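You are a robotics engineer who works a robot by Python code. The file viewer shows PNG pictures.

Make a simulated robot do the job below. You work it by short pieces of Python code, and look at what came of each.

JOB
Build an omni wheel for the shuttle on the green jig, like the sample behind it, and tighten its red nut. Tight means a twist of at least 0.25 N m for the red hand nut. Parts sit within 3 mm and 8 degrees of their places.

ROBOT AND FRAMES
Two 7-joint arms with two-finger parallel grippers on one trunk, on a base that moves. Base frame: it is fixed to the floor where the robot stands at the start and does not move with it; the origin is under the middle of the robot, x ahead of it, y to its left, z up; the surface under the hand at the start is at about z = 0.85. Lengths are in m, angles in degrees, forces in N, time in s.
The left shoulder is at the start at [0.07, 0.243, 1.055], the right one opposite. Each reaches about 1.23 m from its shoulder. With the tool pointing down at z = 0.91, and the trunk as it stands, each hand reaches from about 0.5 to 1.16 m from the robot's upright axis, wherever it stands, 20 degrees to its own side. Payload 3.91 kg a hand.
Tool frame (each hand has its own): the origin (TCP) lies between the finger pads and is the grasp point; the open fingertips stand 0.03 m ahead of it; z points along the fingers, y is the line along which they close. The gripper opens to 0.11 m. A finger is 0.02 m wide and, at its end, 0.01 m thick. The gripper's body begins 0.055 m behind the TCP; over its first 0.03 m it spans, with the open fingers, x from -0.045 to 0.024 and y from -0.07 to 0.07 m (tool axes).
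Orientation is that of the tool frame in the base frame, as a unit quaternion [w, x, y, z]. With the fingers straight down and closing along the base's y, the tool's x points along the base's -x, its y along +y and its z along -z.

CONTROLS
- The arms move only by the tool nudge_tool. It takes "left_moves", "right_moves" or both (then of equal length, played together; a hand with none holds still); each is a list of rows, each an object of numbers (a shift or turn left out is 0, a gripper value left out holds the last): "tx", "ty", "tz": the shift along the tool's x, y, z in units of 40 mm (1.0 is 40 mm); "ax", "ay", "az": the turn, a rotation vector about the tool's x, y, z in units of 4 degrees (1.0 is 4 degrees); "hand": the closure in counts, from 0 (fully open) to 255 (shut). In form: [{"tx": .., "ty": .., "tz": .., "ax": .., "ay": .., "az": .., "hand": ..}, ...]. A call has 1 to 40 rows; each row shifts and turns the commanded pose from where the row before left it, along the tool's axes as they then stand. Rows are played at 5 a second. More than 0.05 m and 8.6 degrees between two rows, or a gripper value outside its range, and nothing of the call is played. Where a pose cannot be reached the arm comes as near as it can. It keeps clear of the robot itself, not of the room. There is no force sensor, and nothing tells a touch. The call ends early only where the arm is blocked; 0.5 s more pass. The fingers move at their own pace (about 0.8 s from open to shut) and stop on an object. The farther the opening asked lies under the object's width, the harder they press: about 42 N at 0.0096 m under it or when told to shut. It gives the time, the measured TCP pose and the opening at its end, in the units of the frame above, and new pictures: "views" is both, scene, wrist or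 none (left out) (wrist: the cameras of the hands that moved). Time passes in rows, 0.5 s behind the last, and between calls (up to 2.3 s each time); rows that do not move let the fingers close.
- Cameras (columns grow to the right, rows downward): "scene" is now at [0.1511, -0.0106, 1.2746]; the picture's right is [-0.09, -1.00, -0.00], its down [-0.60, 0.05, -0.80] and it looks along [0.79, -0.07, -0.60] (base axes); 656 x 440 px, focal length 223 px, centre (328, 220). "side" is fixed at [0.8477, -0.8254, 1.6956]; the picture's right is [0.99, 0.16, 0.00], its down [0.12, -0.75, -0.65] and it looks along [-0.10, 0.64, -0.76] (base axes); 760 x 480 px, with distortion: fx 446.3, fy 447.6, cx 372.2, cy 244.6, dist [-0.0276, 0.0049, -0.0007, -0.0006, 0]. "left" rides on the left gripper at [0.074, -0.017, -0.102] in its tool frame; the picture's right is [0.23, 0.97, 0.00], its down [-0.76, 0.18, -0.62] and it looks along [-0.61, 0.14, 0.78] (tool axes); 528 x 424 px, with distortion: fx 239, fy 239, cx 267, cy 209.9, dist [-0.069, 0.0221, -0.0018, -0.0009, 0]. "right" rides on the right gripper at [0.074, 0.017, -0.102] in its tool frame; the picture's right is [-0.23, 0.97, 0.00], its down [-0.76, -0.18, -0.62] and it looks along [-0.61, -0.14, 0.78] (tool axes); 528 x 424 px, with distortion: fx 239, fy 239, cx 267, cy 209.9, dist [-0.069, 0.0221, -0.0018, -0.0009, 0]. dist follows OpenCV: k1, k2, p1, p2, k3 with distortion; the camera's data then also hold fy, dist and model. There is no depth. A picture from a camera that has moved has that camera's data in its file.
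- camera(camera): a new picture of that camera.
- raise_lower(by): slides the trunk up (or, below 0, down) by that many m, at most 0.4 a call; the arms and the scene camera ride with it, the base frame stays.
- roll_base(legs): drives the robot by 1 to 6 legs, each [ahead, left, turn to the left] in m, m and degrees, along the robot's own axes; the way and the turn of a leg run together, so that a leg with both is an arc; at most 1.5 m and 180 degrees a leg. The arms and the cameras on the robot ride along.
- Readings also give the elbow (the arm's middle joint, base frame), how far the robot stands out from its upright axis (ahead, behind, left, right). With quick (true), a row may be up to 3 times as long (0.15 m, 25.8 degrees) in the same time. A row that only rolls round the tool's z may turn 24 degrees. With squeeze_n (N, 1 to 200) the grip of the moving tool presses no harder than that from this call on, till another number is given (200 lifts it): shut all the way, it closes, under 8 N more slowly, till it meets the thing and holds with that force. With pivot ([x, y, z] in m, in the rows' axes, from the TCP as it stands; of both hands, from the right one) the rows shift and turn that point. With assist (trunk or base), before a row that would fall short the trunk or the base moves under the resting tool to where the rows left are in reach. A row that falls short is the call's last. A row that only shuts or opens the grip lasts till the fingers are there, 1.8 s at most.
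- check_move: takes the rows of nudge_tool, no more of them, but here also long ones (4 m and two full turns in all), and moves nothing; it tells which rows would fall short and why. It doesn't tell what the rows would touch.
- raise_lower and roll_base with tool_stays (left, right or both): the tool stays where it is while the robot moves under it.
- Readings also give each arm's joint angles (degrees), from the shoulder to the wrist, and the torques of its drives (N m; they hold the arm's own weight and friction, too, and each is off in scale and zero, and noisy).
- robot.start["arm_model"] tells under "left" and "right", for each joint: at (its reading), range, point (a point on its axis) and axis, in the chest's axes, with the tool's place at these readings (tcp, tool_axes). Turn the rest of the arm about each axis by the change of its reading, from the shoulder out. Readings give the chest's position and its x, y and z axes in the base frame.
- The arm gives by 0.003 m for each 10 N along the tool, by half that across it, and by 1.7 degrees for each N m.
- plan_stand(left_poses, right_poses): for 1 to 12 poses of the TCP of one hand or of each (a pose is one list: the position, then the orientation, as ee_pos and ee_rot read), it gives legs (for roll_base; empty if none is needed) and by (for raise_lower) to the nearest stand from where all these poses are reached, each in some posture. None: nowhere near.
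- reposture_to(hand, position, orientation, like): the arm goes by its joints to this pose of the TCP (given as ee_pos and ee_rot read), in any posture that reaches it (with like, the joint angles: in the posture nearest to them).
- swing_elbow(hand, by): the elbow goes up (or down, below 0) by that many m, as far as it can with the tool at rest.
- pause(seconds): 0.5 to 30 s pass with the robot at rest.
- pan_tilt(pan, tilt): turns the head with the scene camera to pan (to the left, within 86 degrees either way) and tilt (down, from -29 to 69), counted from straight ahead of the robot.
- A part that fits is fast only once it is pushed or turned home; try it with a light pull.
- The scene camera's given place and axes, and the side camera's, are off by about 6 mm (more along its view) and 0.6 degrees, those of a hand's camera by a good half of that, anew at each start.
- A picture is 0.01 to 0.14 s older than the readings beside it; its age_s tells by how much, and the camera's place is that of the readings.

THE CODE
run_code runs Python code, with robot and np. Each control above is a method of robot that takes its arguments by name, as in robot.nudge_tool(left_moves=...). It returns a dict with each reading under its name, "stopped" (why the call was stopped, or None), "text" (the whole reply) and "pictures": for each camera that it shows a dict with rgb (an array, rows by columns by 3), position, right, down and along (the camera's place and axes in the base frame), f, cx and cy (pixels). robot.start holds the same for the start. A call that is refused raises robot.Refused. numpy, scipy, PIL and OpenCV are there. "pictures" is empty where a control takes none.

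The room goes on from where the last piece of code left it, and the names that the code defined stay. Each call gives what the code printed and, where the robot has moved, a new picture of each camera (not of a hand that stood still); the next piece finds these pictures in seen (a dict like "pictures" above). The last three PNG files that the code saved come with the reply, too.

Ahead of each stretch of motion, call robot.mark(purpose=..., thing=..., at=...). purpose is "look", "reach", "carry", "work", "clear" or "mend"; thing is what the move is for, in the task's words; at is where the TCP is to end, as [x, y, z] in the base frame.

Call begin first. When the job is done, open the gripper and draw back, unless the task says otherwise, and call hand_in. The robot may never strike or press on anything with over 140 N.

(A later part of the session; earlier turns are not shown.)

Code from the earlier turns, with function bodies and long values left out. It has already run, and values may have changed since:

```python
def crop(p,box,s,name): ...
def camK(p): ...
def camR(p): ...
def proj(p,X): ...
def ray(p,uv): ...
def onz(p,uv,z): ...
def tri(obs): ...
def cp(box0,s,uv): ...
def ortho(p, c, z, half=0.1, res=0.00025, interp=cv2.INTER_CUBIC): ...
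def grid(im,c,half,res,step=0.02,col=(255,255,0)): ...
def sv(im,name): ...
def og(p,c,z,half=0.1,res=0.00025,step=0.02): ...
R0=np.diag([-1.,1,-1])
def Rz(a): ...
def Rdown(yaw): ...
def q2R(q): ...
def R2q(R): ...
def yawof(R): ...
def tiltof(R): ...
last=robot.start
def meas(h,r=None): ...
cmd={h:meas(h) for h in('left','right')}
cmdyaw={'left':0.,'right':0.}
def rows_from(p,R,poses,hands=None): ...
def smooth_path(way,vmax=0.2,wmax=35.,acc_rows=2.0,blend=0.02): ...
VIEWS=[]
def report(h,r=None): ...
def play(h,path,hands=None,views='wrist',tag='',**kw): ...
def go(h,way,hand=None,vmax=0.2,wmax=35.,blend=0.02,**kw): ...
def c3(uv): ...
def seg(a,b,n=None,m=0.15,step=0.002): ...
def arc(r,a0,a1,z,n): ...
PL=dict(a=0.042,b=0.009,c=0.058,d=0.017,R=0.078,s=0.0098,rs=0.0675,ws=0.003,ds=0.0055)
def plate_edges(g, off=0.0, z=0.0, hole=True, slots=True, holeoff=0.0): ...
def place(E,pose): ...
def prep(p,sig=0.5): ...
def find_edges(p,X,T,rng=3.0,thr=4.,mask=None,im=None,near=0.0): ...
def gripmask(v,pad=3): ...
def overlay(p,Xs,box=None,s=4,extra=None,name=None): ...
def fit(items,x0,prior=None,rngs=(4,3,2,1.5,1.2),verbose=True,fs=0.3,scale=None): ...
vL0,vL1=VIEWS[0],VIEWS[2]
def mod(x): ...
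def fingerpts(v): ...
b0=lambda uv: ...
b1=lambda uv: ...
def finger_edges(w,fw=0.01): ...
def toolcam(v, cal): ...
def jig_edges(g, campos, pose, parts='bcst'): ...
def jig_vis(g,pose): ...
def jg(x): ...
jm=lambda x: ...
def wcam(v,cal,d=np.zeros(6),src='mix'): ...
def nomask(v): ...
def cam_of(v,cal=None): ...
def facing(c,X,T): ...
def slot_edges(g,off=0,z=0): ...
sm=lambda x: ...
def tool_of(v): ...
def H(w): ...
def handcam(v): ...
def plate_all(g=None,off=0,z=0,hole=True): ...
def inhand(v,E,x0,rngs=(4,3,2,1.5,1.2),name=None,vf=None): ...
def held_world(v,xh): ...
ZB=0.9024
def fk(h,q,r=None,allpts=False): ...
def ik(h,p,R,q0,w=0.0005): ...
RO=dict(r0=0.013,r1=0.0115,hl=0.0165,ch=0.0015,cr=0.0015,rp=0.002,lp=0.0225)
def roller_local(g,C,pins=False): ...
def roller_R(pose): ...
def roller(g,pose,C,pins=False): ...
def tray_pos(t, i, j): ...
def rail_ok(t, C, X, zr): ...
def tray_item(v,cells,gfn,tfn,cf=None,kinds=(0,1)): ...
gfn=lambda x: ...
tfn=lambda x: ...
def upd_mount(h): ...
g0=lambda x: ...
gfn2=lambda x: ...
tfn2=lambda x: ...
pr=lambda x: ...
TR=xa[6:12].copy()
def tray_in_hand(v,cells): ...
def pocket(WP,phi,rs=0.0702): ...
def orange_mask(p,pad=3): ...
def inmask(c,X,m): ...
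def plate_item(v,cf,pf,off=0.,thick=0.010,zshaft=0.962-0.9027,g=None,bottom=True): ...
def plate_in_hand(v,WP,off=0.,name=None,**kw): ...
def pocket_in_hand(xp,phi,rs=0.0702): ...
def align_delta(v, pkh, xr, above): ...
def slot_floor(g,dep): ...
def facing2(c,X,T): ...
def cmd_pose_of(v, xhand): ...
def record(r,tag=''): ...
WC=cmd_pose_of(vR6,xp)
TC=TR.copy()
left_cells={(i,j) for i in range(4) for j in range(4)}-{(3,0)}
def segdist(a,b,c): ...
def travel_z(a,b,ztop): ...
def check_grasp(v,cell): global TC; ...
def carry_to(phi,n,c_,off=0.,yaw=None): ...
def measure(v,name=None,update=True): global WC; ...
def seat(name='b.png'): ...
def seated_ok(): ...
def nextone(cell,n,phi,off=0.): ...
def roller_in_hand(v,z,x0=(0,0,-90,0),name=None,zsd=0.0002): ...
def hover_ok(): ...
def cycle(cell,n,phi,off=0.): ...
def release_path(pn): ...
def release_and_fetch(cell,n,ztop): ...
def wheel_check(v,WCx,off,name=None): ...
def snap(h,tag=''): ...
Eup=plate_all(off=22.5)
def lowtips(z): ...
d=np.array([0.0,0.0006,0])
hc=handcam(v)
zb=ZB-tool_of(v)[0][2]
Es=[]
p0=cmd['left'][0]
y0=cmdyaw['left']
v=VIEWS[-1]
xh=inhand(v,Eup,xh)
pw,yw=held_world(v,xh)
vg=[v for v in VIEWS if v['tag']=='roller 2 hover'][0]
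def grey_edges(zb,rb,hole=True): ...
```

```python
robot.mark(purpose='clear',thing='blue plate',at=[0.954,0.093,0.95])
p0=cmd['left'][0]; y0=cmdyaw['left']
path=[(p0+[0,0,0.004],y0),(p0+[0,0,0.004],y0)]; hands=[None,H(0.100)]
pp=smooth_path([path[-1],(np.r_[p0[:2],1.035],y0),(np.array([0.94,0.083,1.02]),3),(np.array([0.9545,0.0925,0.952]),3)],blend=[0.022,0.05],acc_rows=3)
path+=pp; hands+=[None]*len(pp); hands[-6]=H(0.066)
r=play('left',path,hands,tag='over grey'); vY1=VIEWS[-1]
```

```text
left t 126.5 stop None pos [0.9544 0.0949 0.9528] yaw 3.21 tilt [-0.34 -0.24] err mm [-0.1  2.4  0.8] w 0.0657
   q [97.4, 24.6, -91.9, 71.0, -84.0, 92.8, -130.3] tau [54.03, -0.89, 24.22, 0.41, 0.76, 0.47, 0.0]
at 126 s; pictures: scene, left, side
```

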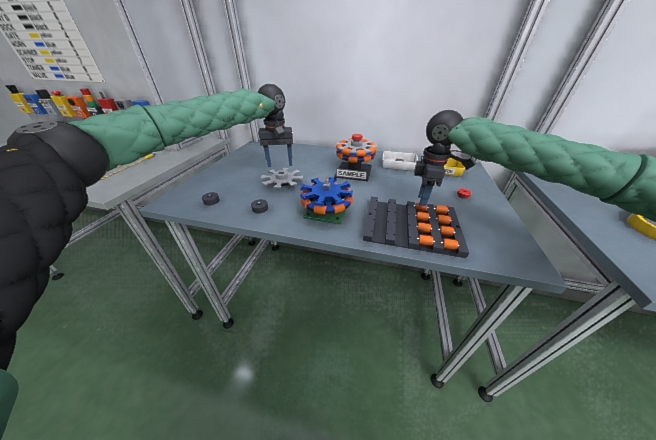

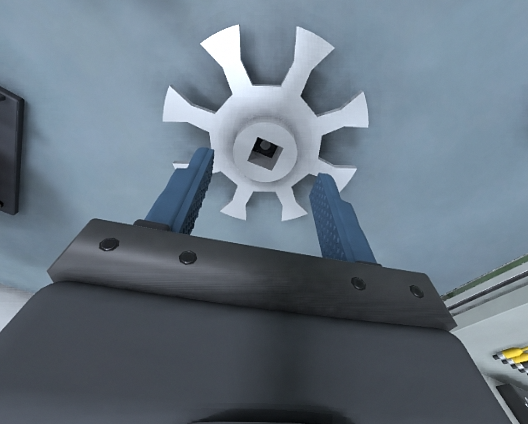

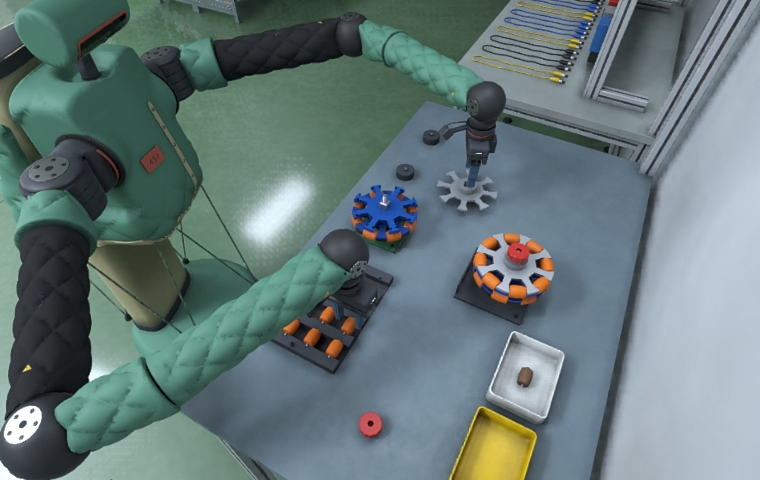

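```python
WC[2]=0.9285; WC[3]=-20.4
p,R=cmd['right']
for phi in np.arange(22.5,360,45):
    yaw=(WC[3]+90+phi+50)%180-50; pk=pocket(WC,phi)
    rows=rows_from(p,R,[(np.r_[p[:2],1.02],R),(np.r_[pk[:2],1.02],Rdown(yaw)),(pk+[0,0,0.022],Rdown(yaw))])
    print(phi,round(yaw,1),robot.check_move(right_moves=rows)['text'])
v=snap('right'); hc=handcam(v); Mh=R@R0
t0=np.r_[Mh.T@(TC[:3]-p),TC[3]-yawof(R),TC[4:]]
it=tray_item(v,[(3,2),(2,2),(1,2),(3,3),(2,3)],g0,lambda x:np.r_[x[:4],TR[4:]],lambda x:hc,kinds=(0,))
x=fit([it],t0[:4],rngs=(4,3,2,1.5)); c=tray_pos(np.r_[x,TR[4:]],3,2); print(c*1e3,x[3]+90)
tg=p+Mh@(c-np.array([0.0,0,-0.0252])); y0=cmdyaw['right']
robot.mark(purpose='reach',thing='roller 9',at=[float(a) for a in tg])
path=smooth_path([(p,y0),(tg,y0)],vmax=0.07); hands=[None]*len(path)+[None,255]; path+=[path[-1]]*2
play('right',path,hands,tag='grip roller 9',squeeze_n=20); left_cells.discard((3,2))
c_=check_grasp(VIEWS[-1],(3,2))
assert 0.022<last['right_grip_width']<0.027
xp,xr=carry_to(337.5,9,c_,22.5)
```

```text
22.5 92.1 every row is in reach
67.5 -42.9 every row is in reach
112.5 2.1 every row is in reach
157.5 47.1 every row is in reach
202.5 92.1 every row is in reach
247.5 -42.9 every row is in reach
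292.5 2.1 every row is in reach
337.5 47.1 every row is in reach
fit n [284] med|r| [0.11]
[ -1.234    0.2392 -52.7174] -0.10577756037592678
right t 129.2 stop None pos [ 0.7187 -0.3624  0.8924] yaw 70.30 tilt [-0.16  0.03] err mm [ 0.12  0.49 -0.44] w 0.0242
   q [87.7, 62.9, -83.3, 111.1, 90.4, -94.5, -22.1] tau [38.61, 2.33, 19.57, -0.9, -0.08, 0.35, 0.12]
fit n [246] med|r| [0.15]
cell in hand [  0.51   0.31 -25.68] -0.11 from 5
right t 132.8 stop None pos [ 0.8009 -0.1097  0.9735] yaw 47.39 tilt [ 0.15 -0.06] err mm [-1.9  -0.11  0.32] w 0.0242
   q [94.8, 35.9, -83.8, 97.9, 94.5, -98.1, 15.2] tau [52.65, 0.65, 20.47, -2.39, 0.02, 0.33, 0.13]
fit n [299] med|r| [0.12]
fit n [94] med|r| [0.1]
roller in hand mm [ -0.04  -0.03 -25.61] yaw,pitch [0.15 0.55]
wheel [  0.753   -0.0603   0.9291 -20.8415] tilts [0.05 0.09]  pocket-roller mm [  1.68  -0.11 -18.53] dyaw -0.59
at 133 s; pictures: scene, right, side, a.png
```

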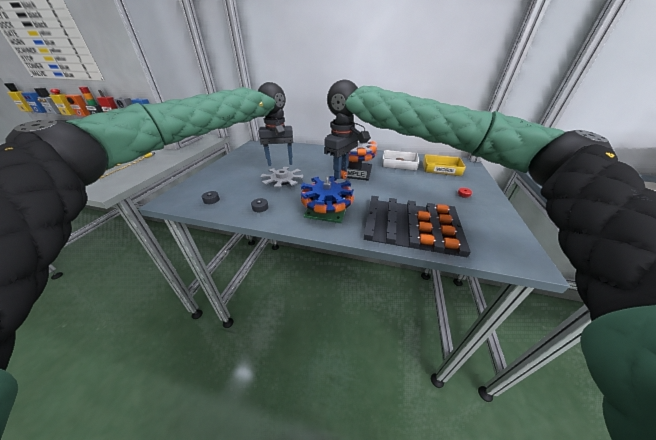

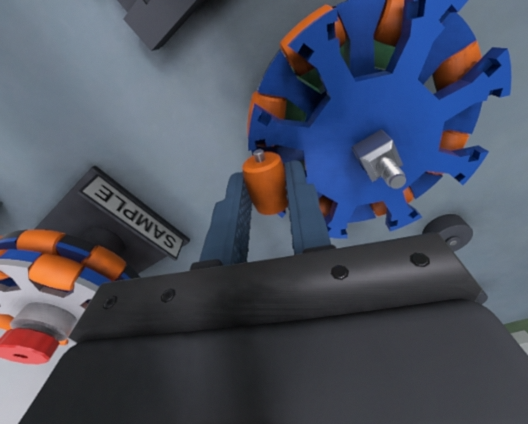

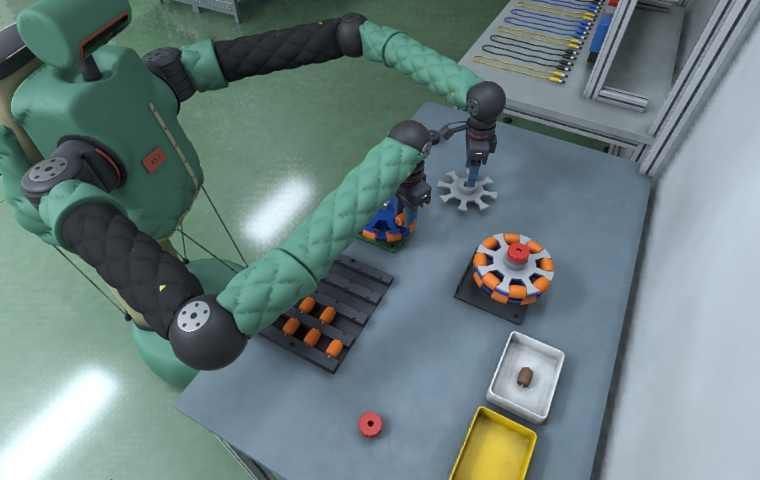

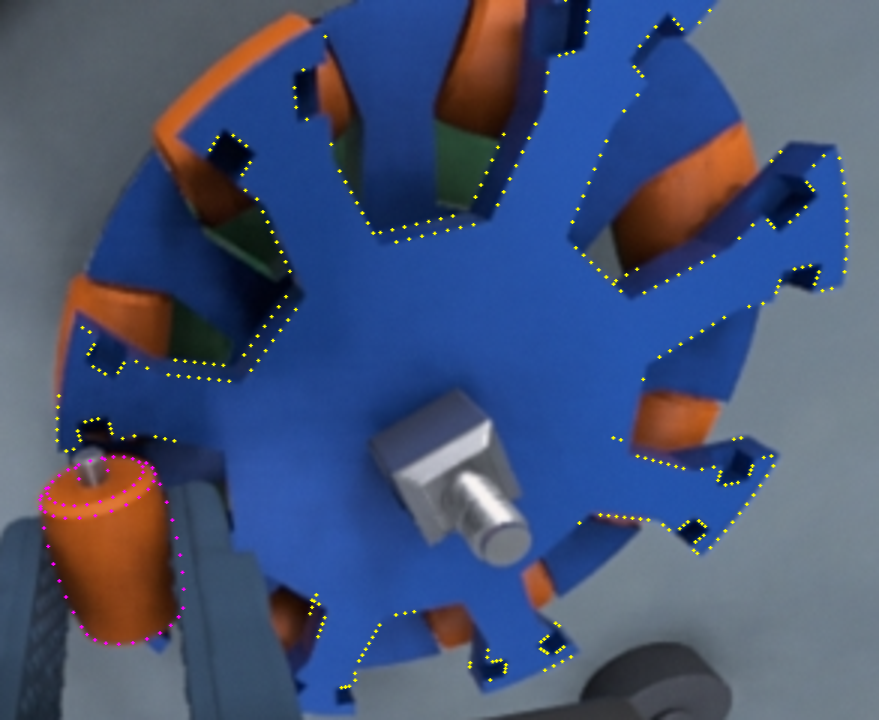

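```python
assert hover_ok(); seat(); print(seated_ok())
```

```text
right t 134.2 stop None pos [ 0.8031 -0.1097  0.9512] yaw 46.77 tilt [0. 0.] err mm [-0.93 -1.28 -0.85] w 0.0242
   q [93.4, 36.0, -84.2, 98.1, 93.3, -97.1, 15.7] tau [53.01, 0.58, 20.69, -1.43, -0.01, 0.3, 0.19]
fit n [236] med|r| [0.12]
fit n [78] med|r| [0.14]
roller in hand mm [  0.12  -0.04 -25.62] yaw,pitch [0.24 1.01]
wheel [  0.7529  -0.0599   0.9295 -20.799 ] tilts [0.05 0.14]  pocket-roller mm [0.13 0.32 3.03] dyaw -0.14
True
at 134 s; pictures: scene, right, side, b.png
```

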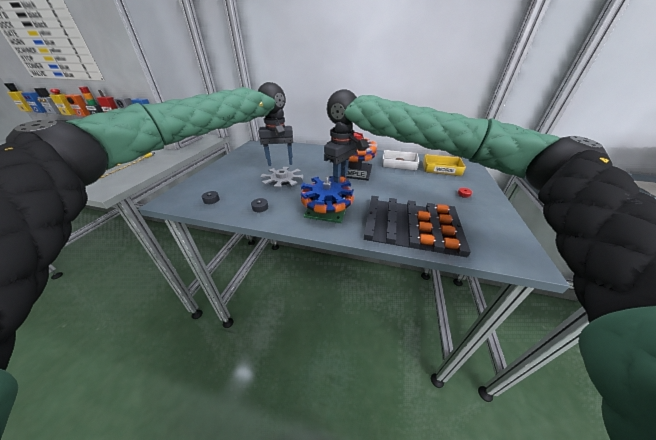

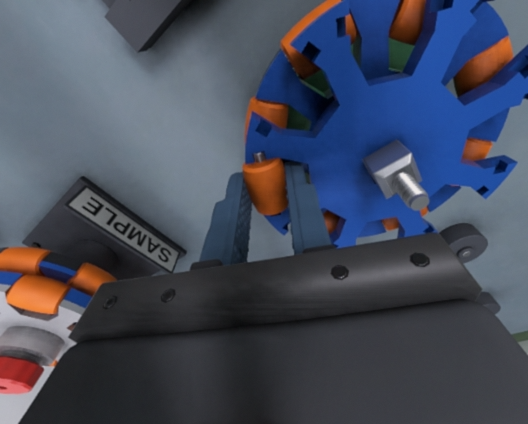

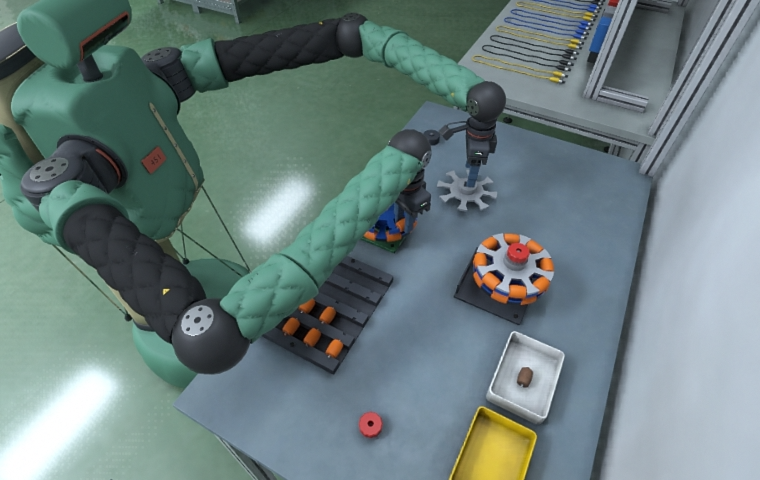

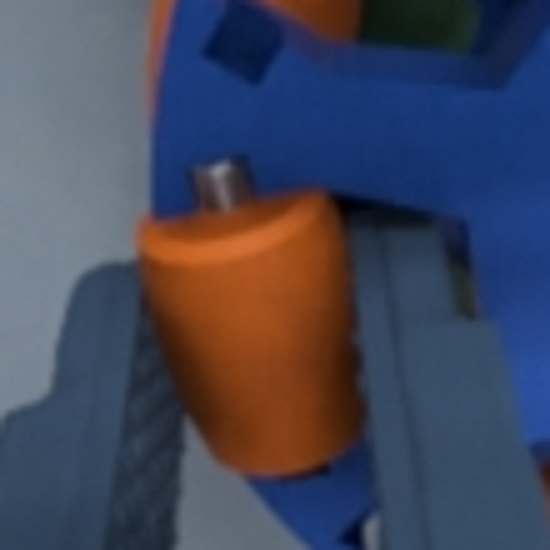

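```python
_carry=carry_to
def carry_to(phi,n,c_,off=0.): return _carry(phi,n,c_,off,yaw=(WC[3]+90+phi+25)%180-25)
WC[2]=0.929
cycle((2,2),10,22.5,22.5)
```

```text
right t 139.8 stop None pos [ 0.6673 -0.346   0.8909] yaw 70.30 tilt [-0.1   0.35] err mm [-0.62 -1.89 -1.45] w 0.0242
   q [87.8, 65.6, -83.6, 118.6, 91.0, -93.9, -17.2] tau [33.79, 1.41, 17.35, -1.17, 0.1, 0.51, 0.2]
fit n [303] med|r| [0.2]
cell in hand [  1.19  -0.87 -24.95] -0.07 from 6
right t 143.0 stop None pos [ 0.8215 -0.0606  0.9724] yaw 91.78 tilt [-0.08  0.24] err mm [-1.06 -0.57 -0.55] w 0.0242
   q [93.9, 30.3, -82.5, 93.1, 93.5, -98.9, -28.6] tau [53.79, 0.71, 19.78, -2.1, -0.09, 0.52, 0.14]
fit n [298] med|r| [0.13]
fit n [92] med|r| [0.12]
roller in hand mm [  0.81  -0.02 -25.01] yaw,pitch [0.23 0.05]
wheel [  0.7505  -0.0602   0.9281 -20.0272] tilts [-0.09  0.25]  pocket-roller mm [  2.08   1.83 -19.68] dyaw 0.36
right t 144.4 stop None pos [ 0.8204 -0.0585  0.9521] yaw 92.27 tilt [-0.25  0.24] err mm [-0.26 -0.5   1.43] w 0.0242
   q [93.0, 30.5, -83.6, 93.7, 92.8, -97.4, -28.7] tau [52.57, 1.06, 18.94, -2.05, -0.25, 0.56, 0.18]
fit n [229] med|r| [0.12]
fit n [71] med|r| [0.17]
roller in hand mm [  0.84  -0.02 -25.01] yaw,pitch [0.29 0.34]
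wheel [  0.751   -0.0596   0.9282 -20.1498] tilts [-0.15  0.26]  pocket-roller mm [ 0.46 -0.52  2.73] dyaw -0.13
seated True
at 144 s; pictures: scene, right, side, a.png, b.png
```

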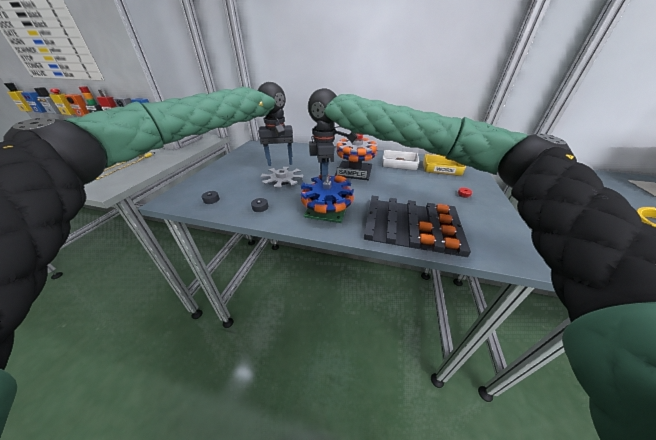

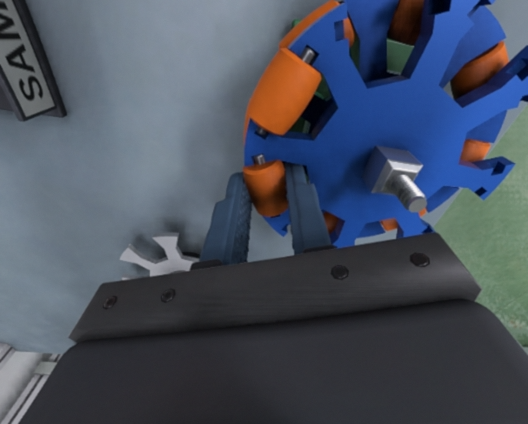

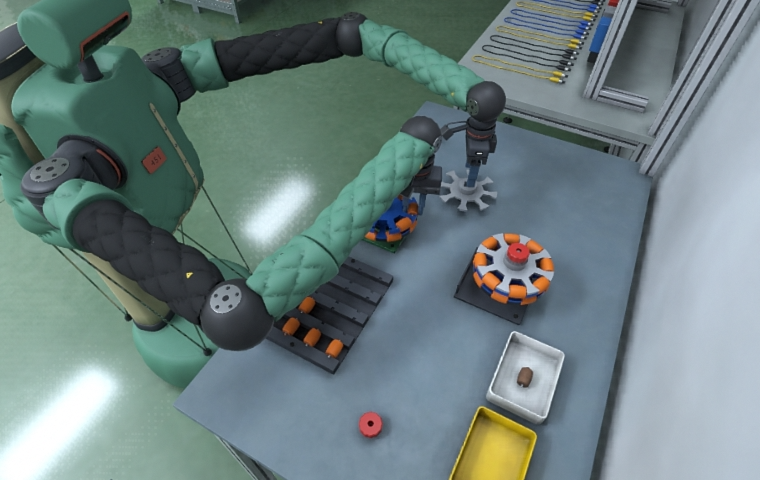

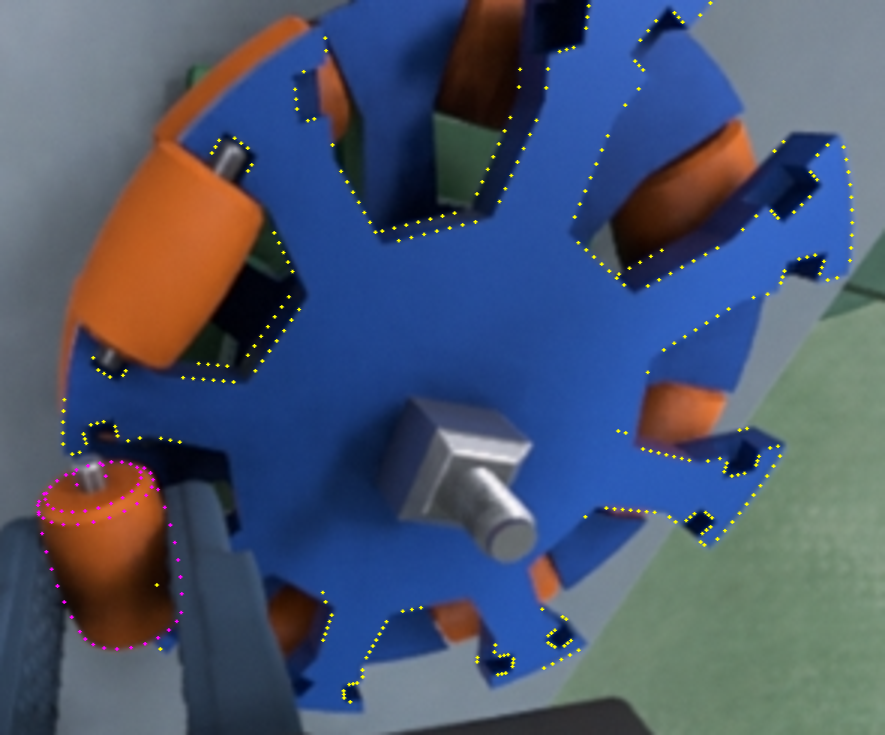

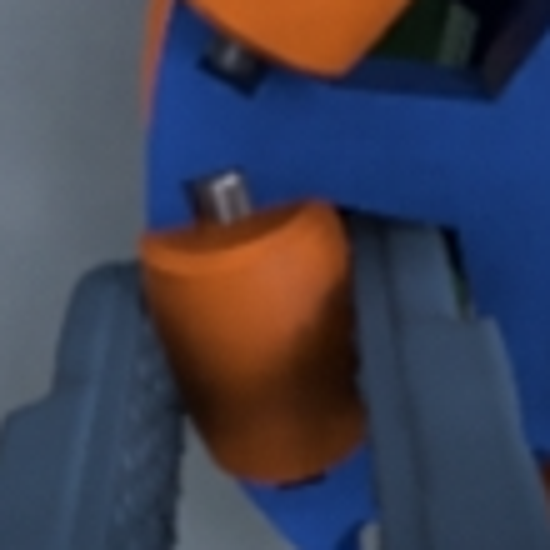

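```python
hc=handcam(VIEWS[-1]); print('body bar ends',onz(hc,[(100,283),(440,235)],0.055))
pl,Rl_=meas('left'); camL=pl+Rl_@np.array([0.074,-0.017,-0.102]); print('left cam',camL)
S_=seen['side']; C_=seen['scene']
pk=pocket(WC,67.5); Rr_=Rdown(137)
box=np.array([[x,y,z] for x in(-0.045,0.024) for y in(-0.07,0.07) for z in(-0.055,-0.085,-0.13)])@Rr_.T+pk+[0,0,0.045]
print(np.round(box,3)); 
ring=np.vstack([arc(0.025,0,350,0,36)[0]+camL])
overlay(S_,[ring,camL[None]],box=(400,80,520,200),s=7,name='a.png')
overlay(C_,[ring,camL[None],box],box=(240,80,360,200),s=7,name='b.png');
```

```text
body bar ends [[-0.0238 -0.0528  0.055 ]
 [-0.0213  0.055   0.055 ]]
left cam [0.8822 0.0738 1.0552]
[[ 0.814  0.073  1.029]
 [ 0.814  0.073  1.059]
 [ 0.814  0.073  1.104]
 [ 0.719 -0.03   1.029]
 [ 0.719 -0.03   1.059]
 [ 0.719 -0.03   1.104]
 [ 0.865  0.026  1.029]
 [ 0.865  0.026  1.059]
 [ 0.865  0.026  1.104]
 [ 0.769 -0.077  1.029]
 [ 0.769 -0.077  1.059]
 [ 0.769 -0.077  1.104]]
at 144 s; pictures: a.png, b.png
```

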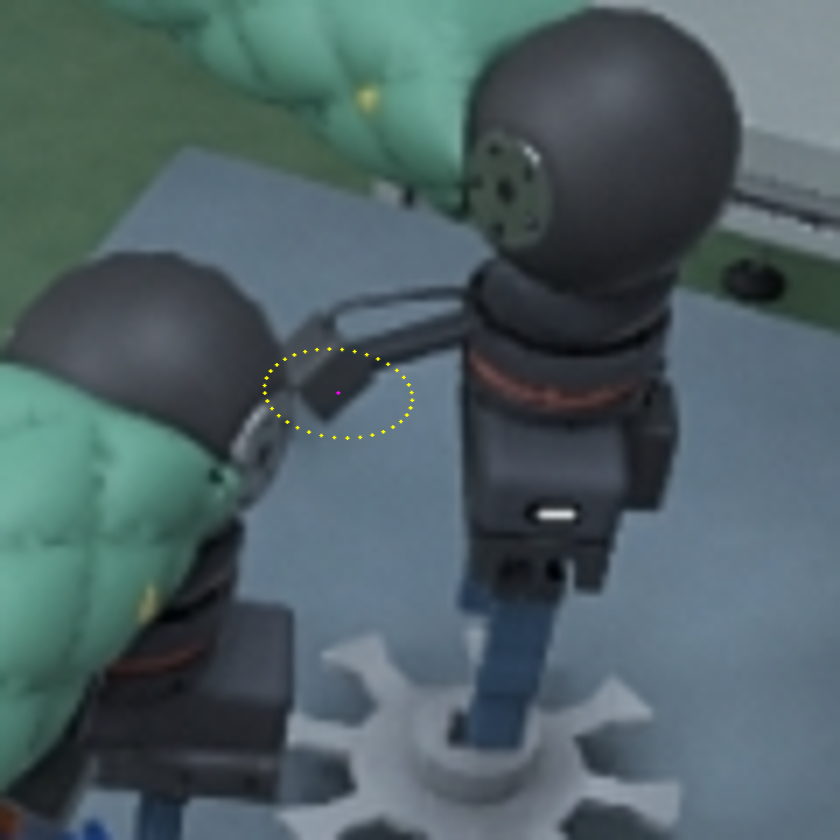

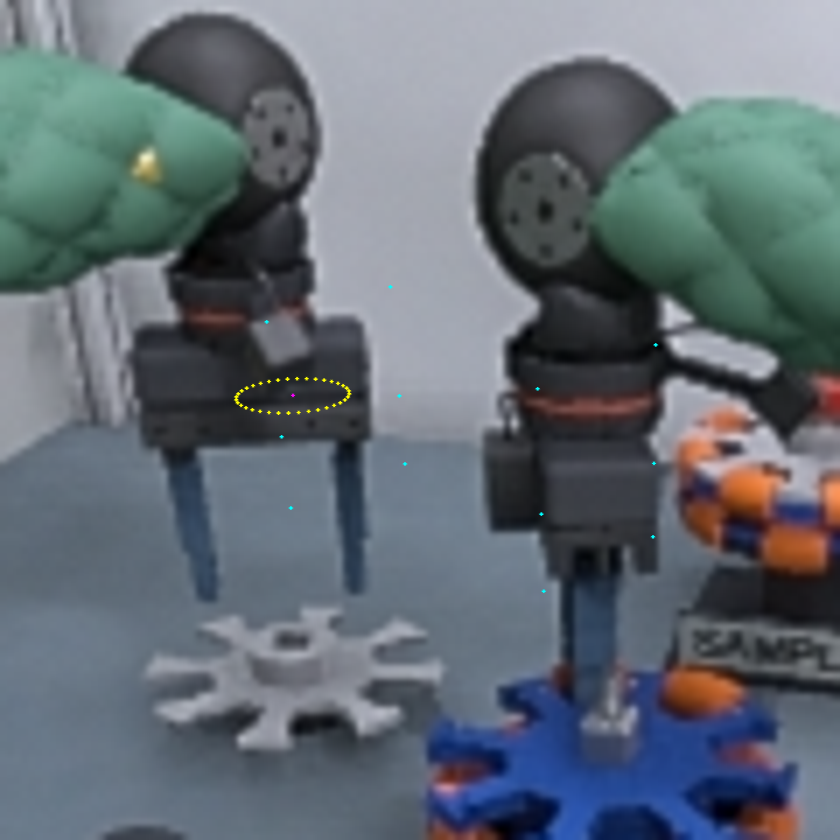

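```python
cycle((1,2),11,67.5,22.5)
```

```text
right t 150.2 stop None pos [ 0.6169 -0.3272  0.8904] yaw 70.05 tilt [0.19 0.13] err mm [-1.14 -1.78 -2.13] w 0.0242
   q [88.6, 67.4, -84.1, 125.6, 91.6, -93.6, -11.9] tau [32.55, 1.3, 18.1, -1.87, -0.02, 0.24, 0.11]
fit n [314] med|r| [0.2]
cell in hand [ -0.72  -0.27 -24.12] 0.17 from 5
right t 153.7 stop None pos [ 0.7985 -0.0098  0.9704] yaw 137.29 tilt [-0.3  -0.13] err mm [-0.52 -0.98 -1.72] w 0.0242
   q [92.7, 26.6, -81.3, 94.4, 92.9, -99.6, -69.0] tau [56.16, 1.08, 20.31, -1.03, -0.16, 0.5, 0.18]
fit n [296] med|r| [0.17]
fit n [93] med|r| [0.13]
roller in hand mm [ -0.63  -0.02 -24.18] yaw,pitch [0.37 0.26]
wheel [  0.7488  -0.0602   0.9292 -20.0136] tilts [-0.18  0.16]  pocket-roller mm [  2.89   1.62 -18.54] dyaw -0.06
right t 155.3 stop None pos [ 0.7953 -0.0085  0.9503] yaw 137.18 tilt [-0.3  -0.13] err mm [-0.49 -0.46 -0.68] w 0.0242
   q [91.4, 26.9, -81.8, 95.3, 91.7, -98.6, -68.5] tau [54.03, 0.39, 20.09, -1.16, 0.07, 0.47, 0.12]
fit n [236] med|r| [0.13]
fit n [65] med|r| [0.2]
roller in hand mm [ -0.56  -0.02 -24.13] yaw,pitch [0.38 0.78]
wheel [  0.7491  -0.0604   0.929  -19.896 ] tilts [-0.17  0.16]  pocket-roller mm [-0.21 -0.04  2.33] dyaw 0.1
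seated True
at 155 s; pictures: scene, right, side, a.png, b.png
```

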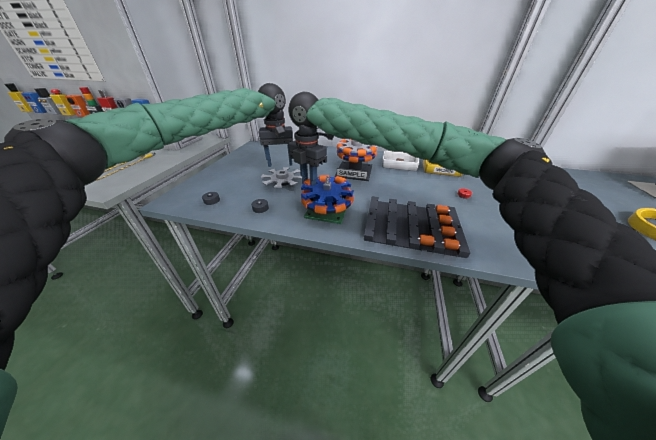

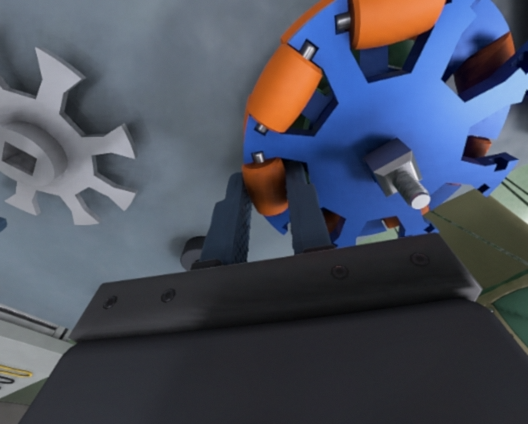

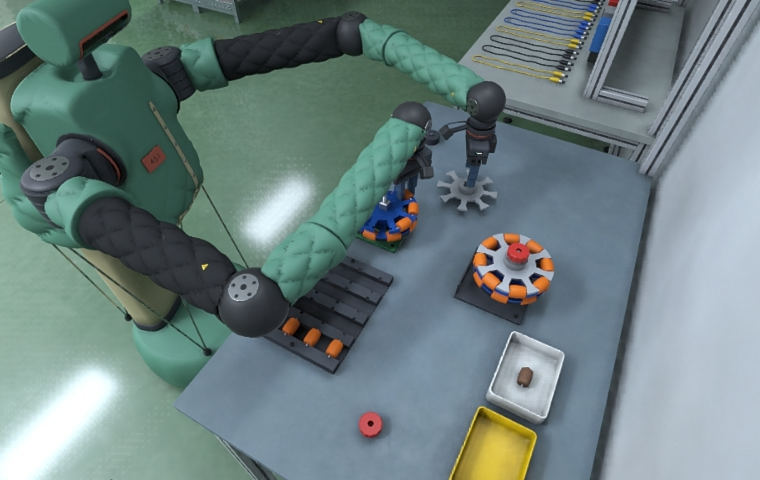

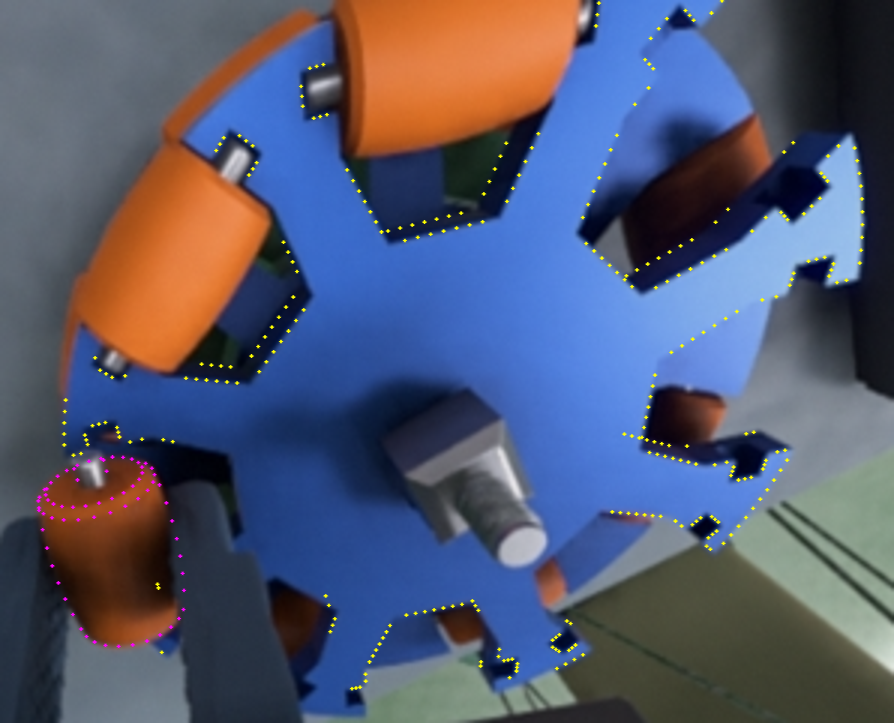

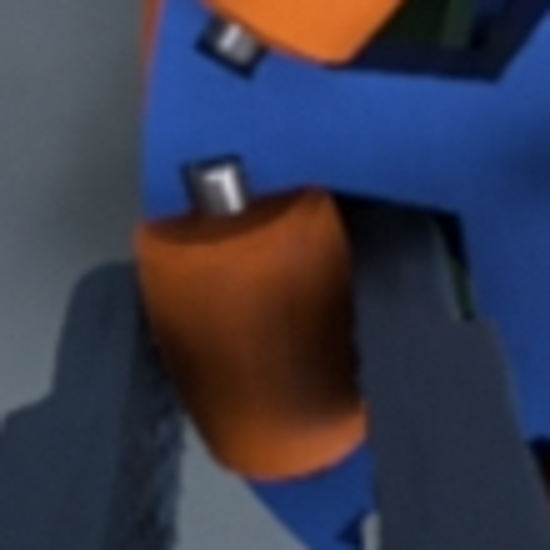

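```python
cycle((0,2),12,112.5,22.5)
```

```text
right t 161.7 stop None pos [ 0.5662 -0.3091  0.8936] yaw 70.05 tilt [ 0.13 -0.19] err mm [-1.11 -1.26  0.31] w 0.0242
   q [88.5, 69.0, -83.6, 132.2, 92.1, -94.0, -6.8] tau [29.43, 2.49, 16.42, -1.59, -0.03, 0.38, 0.16]
fit n [162] med|r| [0.19]
cell in hand [  0.46   0.29 -26.62] 0.06 from 3
right t 166.0 stop None pos [0.747  0.0078 0.9727] yaw 2.64 tilt [-0.34 -0.01] err mm [ 0.12 -1.87 -1.92] w 0.0242
   q [97.5, 27.4, -86.9, 101.0, 97.4, -95.1, 71.4] tau [52.1, 0.4, 20.11, -2.64, 0.02, 0.46, 0.11]
fit n [254] med|r| [0.16]
fit n [91] med|r| [0.17]
roller in hand mm [  0.02  -0.07 -26.44] yaw,pitch [ 0.24 -0.36]
wheel [  0.7506  -0.0621   0.9293 -19.0946] tilts [-0.08 -0.2 ]  pocket-roller mm [ -0.56  -1.62 -18.97] dyaw 0.84
right t 167.6 stop None pos [0.7447 0.0074 0.952 ] yaw 3.21 tilt [ 0.23 -0.11] err mm [-1.68 -0.63 -1.04] w 0.0242
   q [96.2, 27.9, -87.5, 102.0, 95.7, -94.0, 71.2] tau [50.61, 2.37, 18.86, -2.75, -0.15, -0.17, 0.21]
fit n [279] med|r| [0.14]
fit n [74] med|r| [0.17]
roller in hand mm [  0.41  -0.06 -26.5 ] yaw,pitch [0.26 0.77]
wheel [  0.7518  -0.0619   0.9289 -18.8974] tilts [-0.02  0.2 ]  pocket-roller mm [0.6  0.18 2.3 ] dyaw 0.3
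seated True
at 168 s; pictures: scene, right, side, a.png, b.png
```

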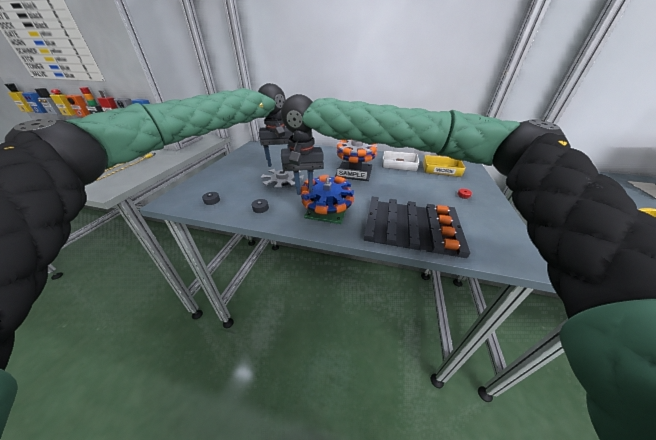

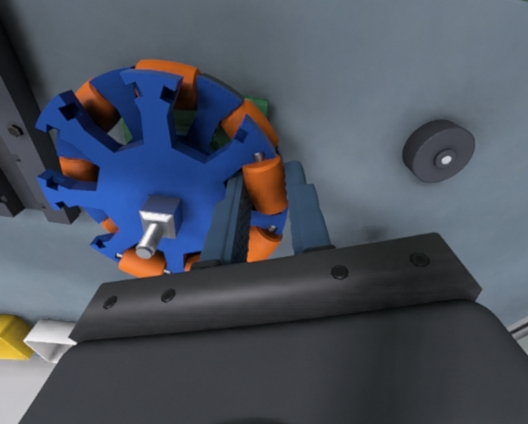

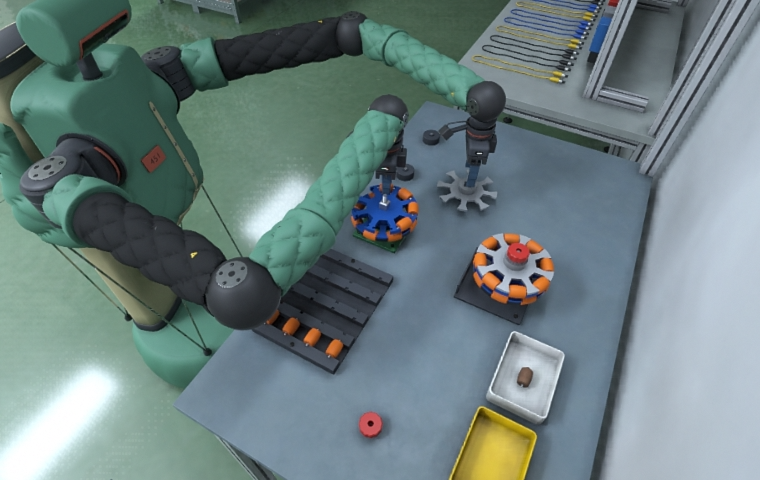

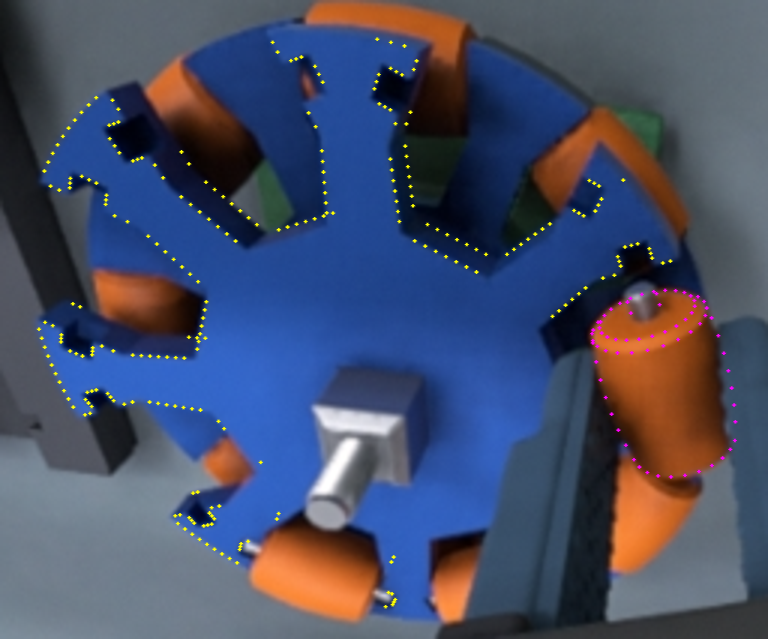

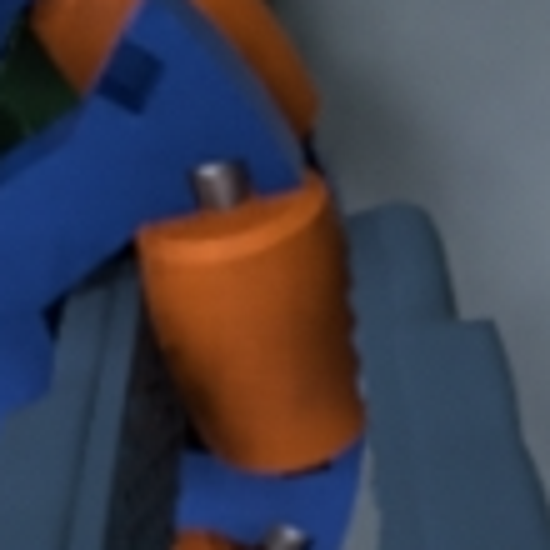

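```python
cycle((0,3),13,157.5,22.5)
```

```text
right t 174.5 stop None pos [ 0.5453 -0.3665  0.8923] yaw 69.89 tilt [-0.23  0.12] err mm [-1.41 -2.27  0.01] w 0.0242
   q [88.5, 76.5, -83.8, 133.2, 92.6, -93.5, -13.2] tau [26.63, 1.1, 16.89, -0.48, 0.21, 1.01, 0.18]
cell in hand [  0.3   0.  -25.2] 0.0 from 1
right t 178.4 stop None pos [ 0.6979 -0.0153  0.9723] yaw 48.05 tilt [-0.05  0.1 ] err mm [-0.16 -0.83 -0.9 ] w 0.0242
   q [96.0, 31.4, -84.1, 109.0, 97.2, -96.4, 30.1] tau [49.47, 0.47, 19.64, -2.35, 0.0, 0.45, 0.08]
fit n [219] med|r| [0.13]
fit n [93] med|r| [0.11]
roller in hand mm [  1.41  -0.05 -25.12] yaw,pitch [ 0.35 -0.3 ]
wheel [  0.7512  -0.0618   0.9287 -18.9909] tilts [-0.21  0.09]  pocket-roller mm [ -1.67  -0.9  -19.59] dyaw 0.29
right t 179.9 stop None pos [ 0.6974 -0.0178  0.9505] yaw 48.05 tilt [-0.05  0.1 ] err mm [-0.21 -1.49 -0.51] w 0.0242
   q [94.5, 31.8, -84.8, 109.7, 95.6, -95.4, 30.2] tau [48.12, 0.94, 18.21, -2.8, 0.0, 0.07, 0.19]
fit n [239] med|r| [0.11]
fit n [77] med|r| [0.17]
roller in hand mm [  1.75  -0.04 -25.17] yaw,pitch [0.27 0.87]
wheel [  0.7517  -0.0612   0.9289 -18.7806] tilts [-0.26  0.1 ]  pocket-roller mm [0.2  0.06 2.73] dyaw 0.34
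seated True
at 180 s; pictures: scene, right, side, a.png, b.png
```

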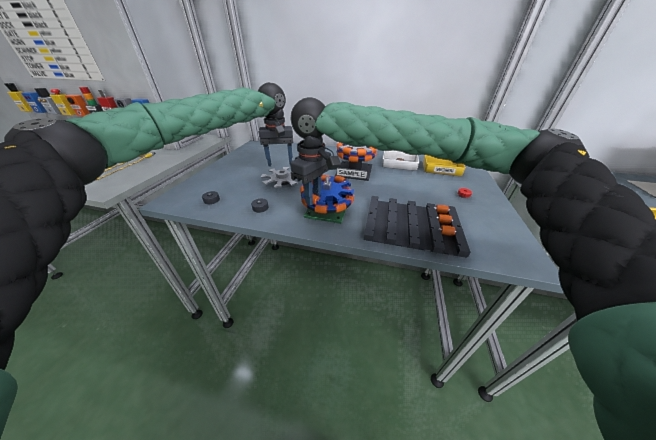

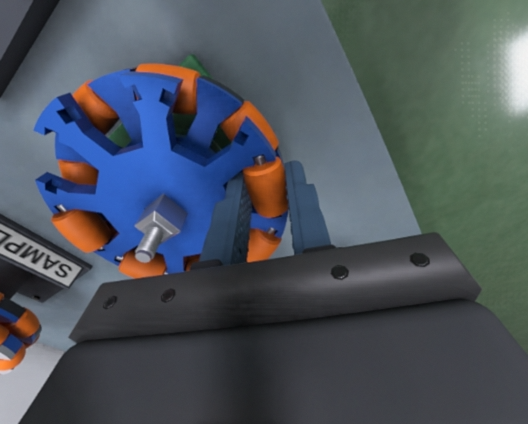

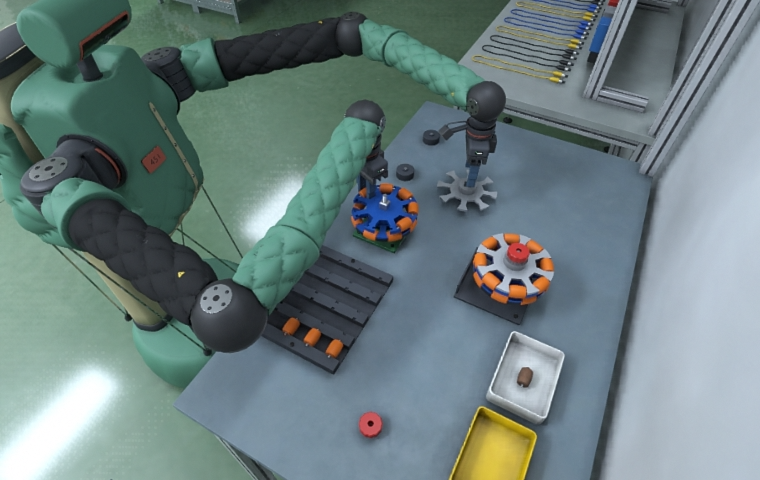

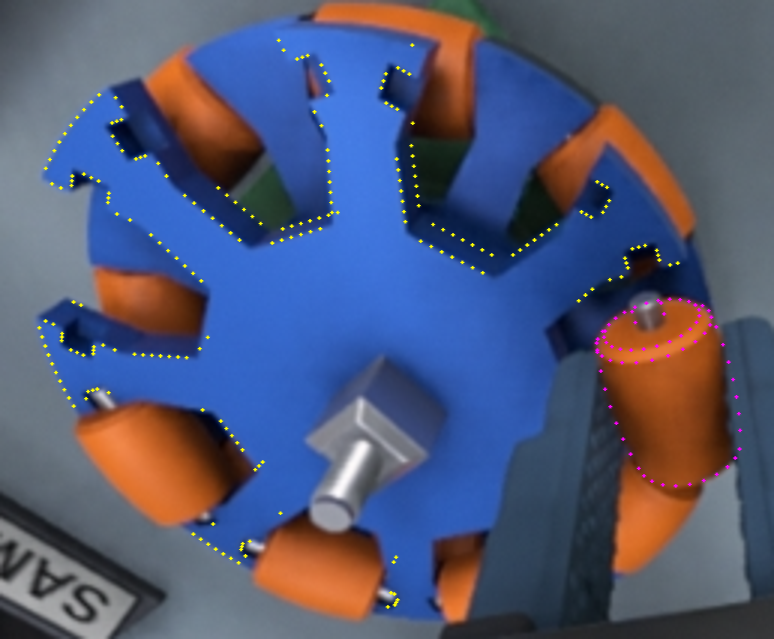

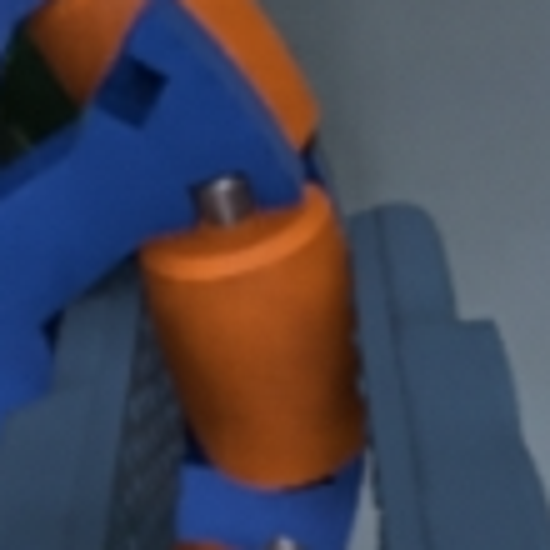

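```python
_rih=roller_in_hand
def roller_in_hand(v,z,x0=(0,0,-90,0),name=None,zsd=0.0002): return _rih(v,z,x0,name,max(zsd,0.001))
TC[:2]+=0.0005*np.array([np.cos(np.radians(70)),np.sin(np.radians(70))])
cycle((1,3),14,202.5,22.5)
```

```text
right t 185.9 stop None pos [ 0.5961 -0.3833  0.8915] yaw 70.05 tilt [ 0.16 -0.03] err mm [-1.45 -1.22 -0.79] w 0.0242
   q [88.7, 74.3, -84.2, 126.6, 91.8, -93.5, -17.7] tau [28.14, 1.73, 17.78, -0.44, 0.45, 0.05, 0.12]
cell in hand [  0.3   0.  -25.2] 0.0 from 1
right t 189.1 stop None pos [ 0.6798 -0.0665  0.9732] yaw 93.08 tilt [-0.16 -0.17] err mm [-0.93 -0.6  -0.  ] w 0.0242
   q [94.3, 37.0, -81.9, 113.5, 96.9, -98.4, -15.9] tau [47.21, 0.06, 19.18, -2.56, -0.12, 0.42, 0.13]
fit n [195] med|r| [0.13]
fit n [90] med|r| [0.13]
roller in hand mm [  0.37  -0.05 -24.87] yaw,pitch [ 0.32 -0.05]
wheel [  0.7515  -0.061    0.9292 -19.7694] tilts [-0.17 -0.2 ]  pocket-roller mm [  1.12  -0.66 -19.29] dyaw -0.78
right t 190.5 stop None pos [ 0.68   -0.0666  0.9507] yaw 92.51 tilt [-0.16 -0.  ] err mm [-1.33 -1.85 -0.61] w 0.0242
   q [93.6, 37.2, -83.4, 113.8, 95.7, -96.8, -15.5] tau [47.27, 0.92, 19.25, -2.21, -0.15, 0.5, 0.12]
fit n [227] med|r| [0.17]
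fit n [60] med|r| [0.13]
roller in hand mm [  0.63  -0.06 -24.87] yaw,pitch [0.29 0.79]
wheel [  0.7514  -0.0603   0.9292 -19.8852] tilts [-0.21 -0.1 ]  pocket-roller mm [0.66 0.11 2.46] dyaw -0.21
seated True
at 191 s; pictures: scene, right, side, a.png, b.png
```

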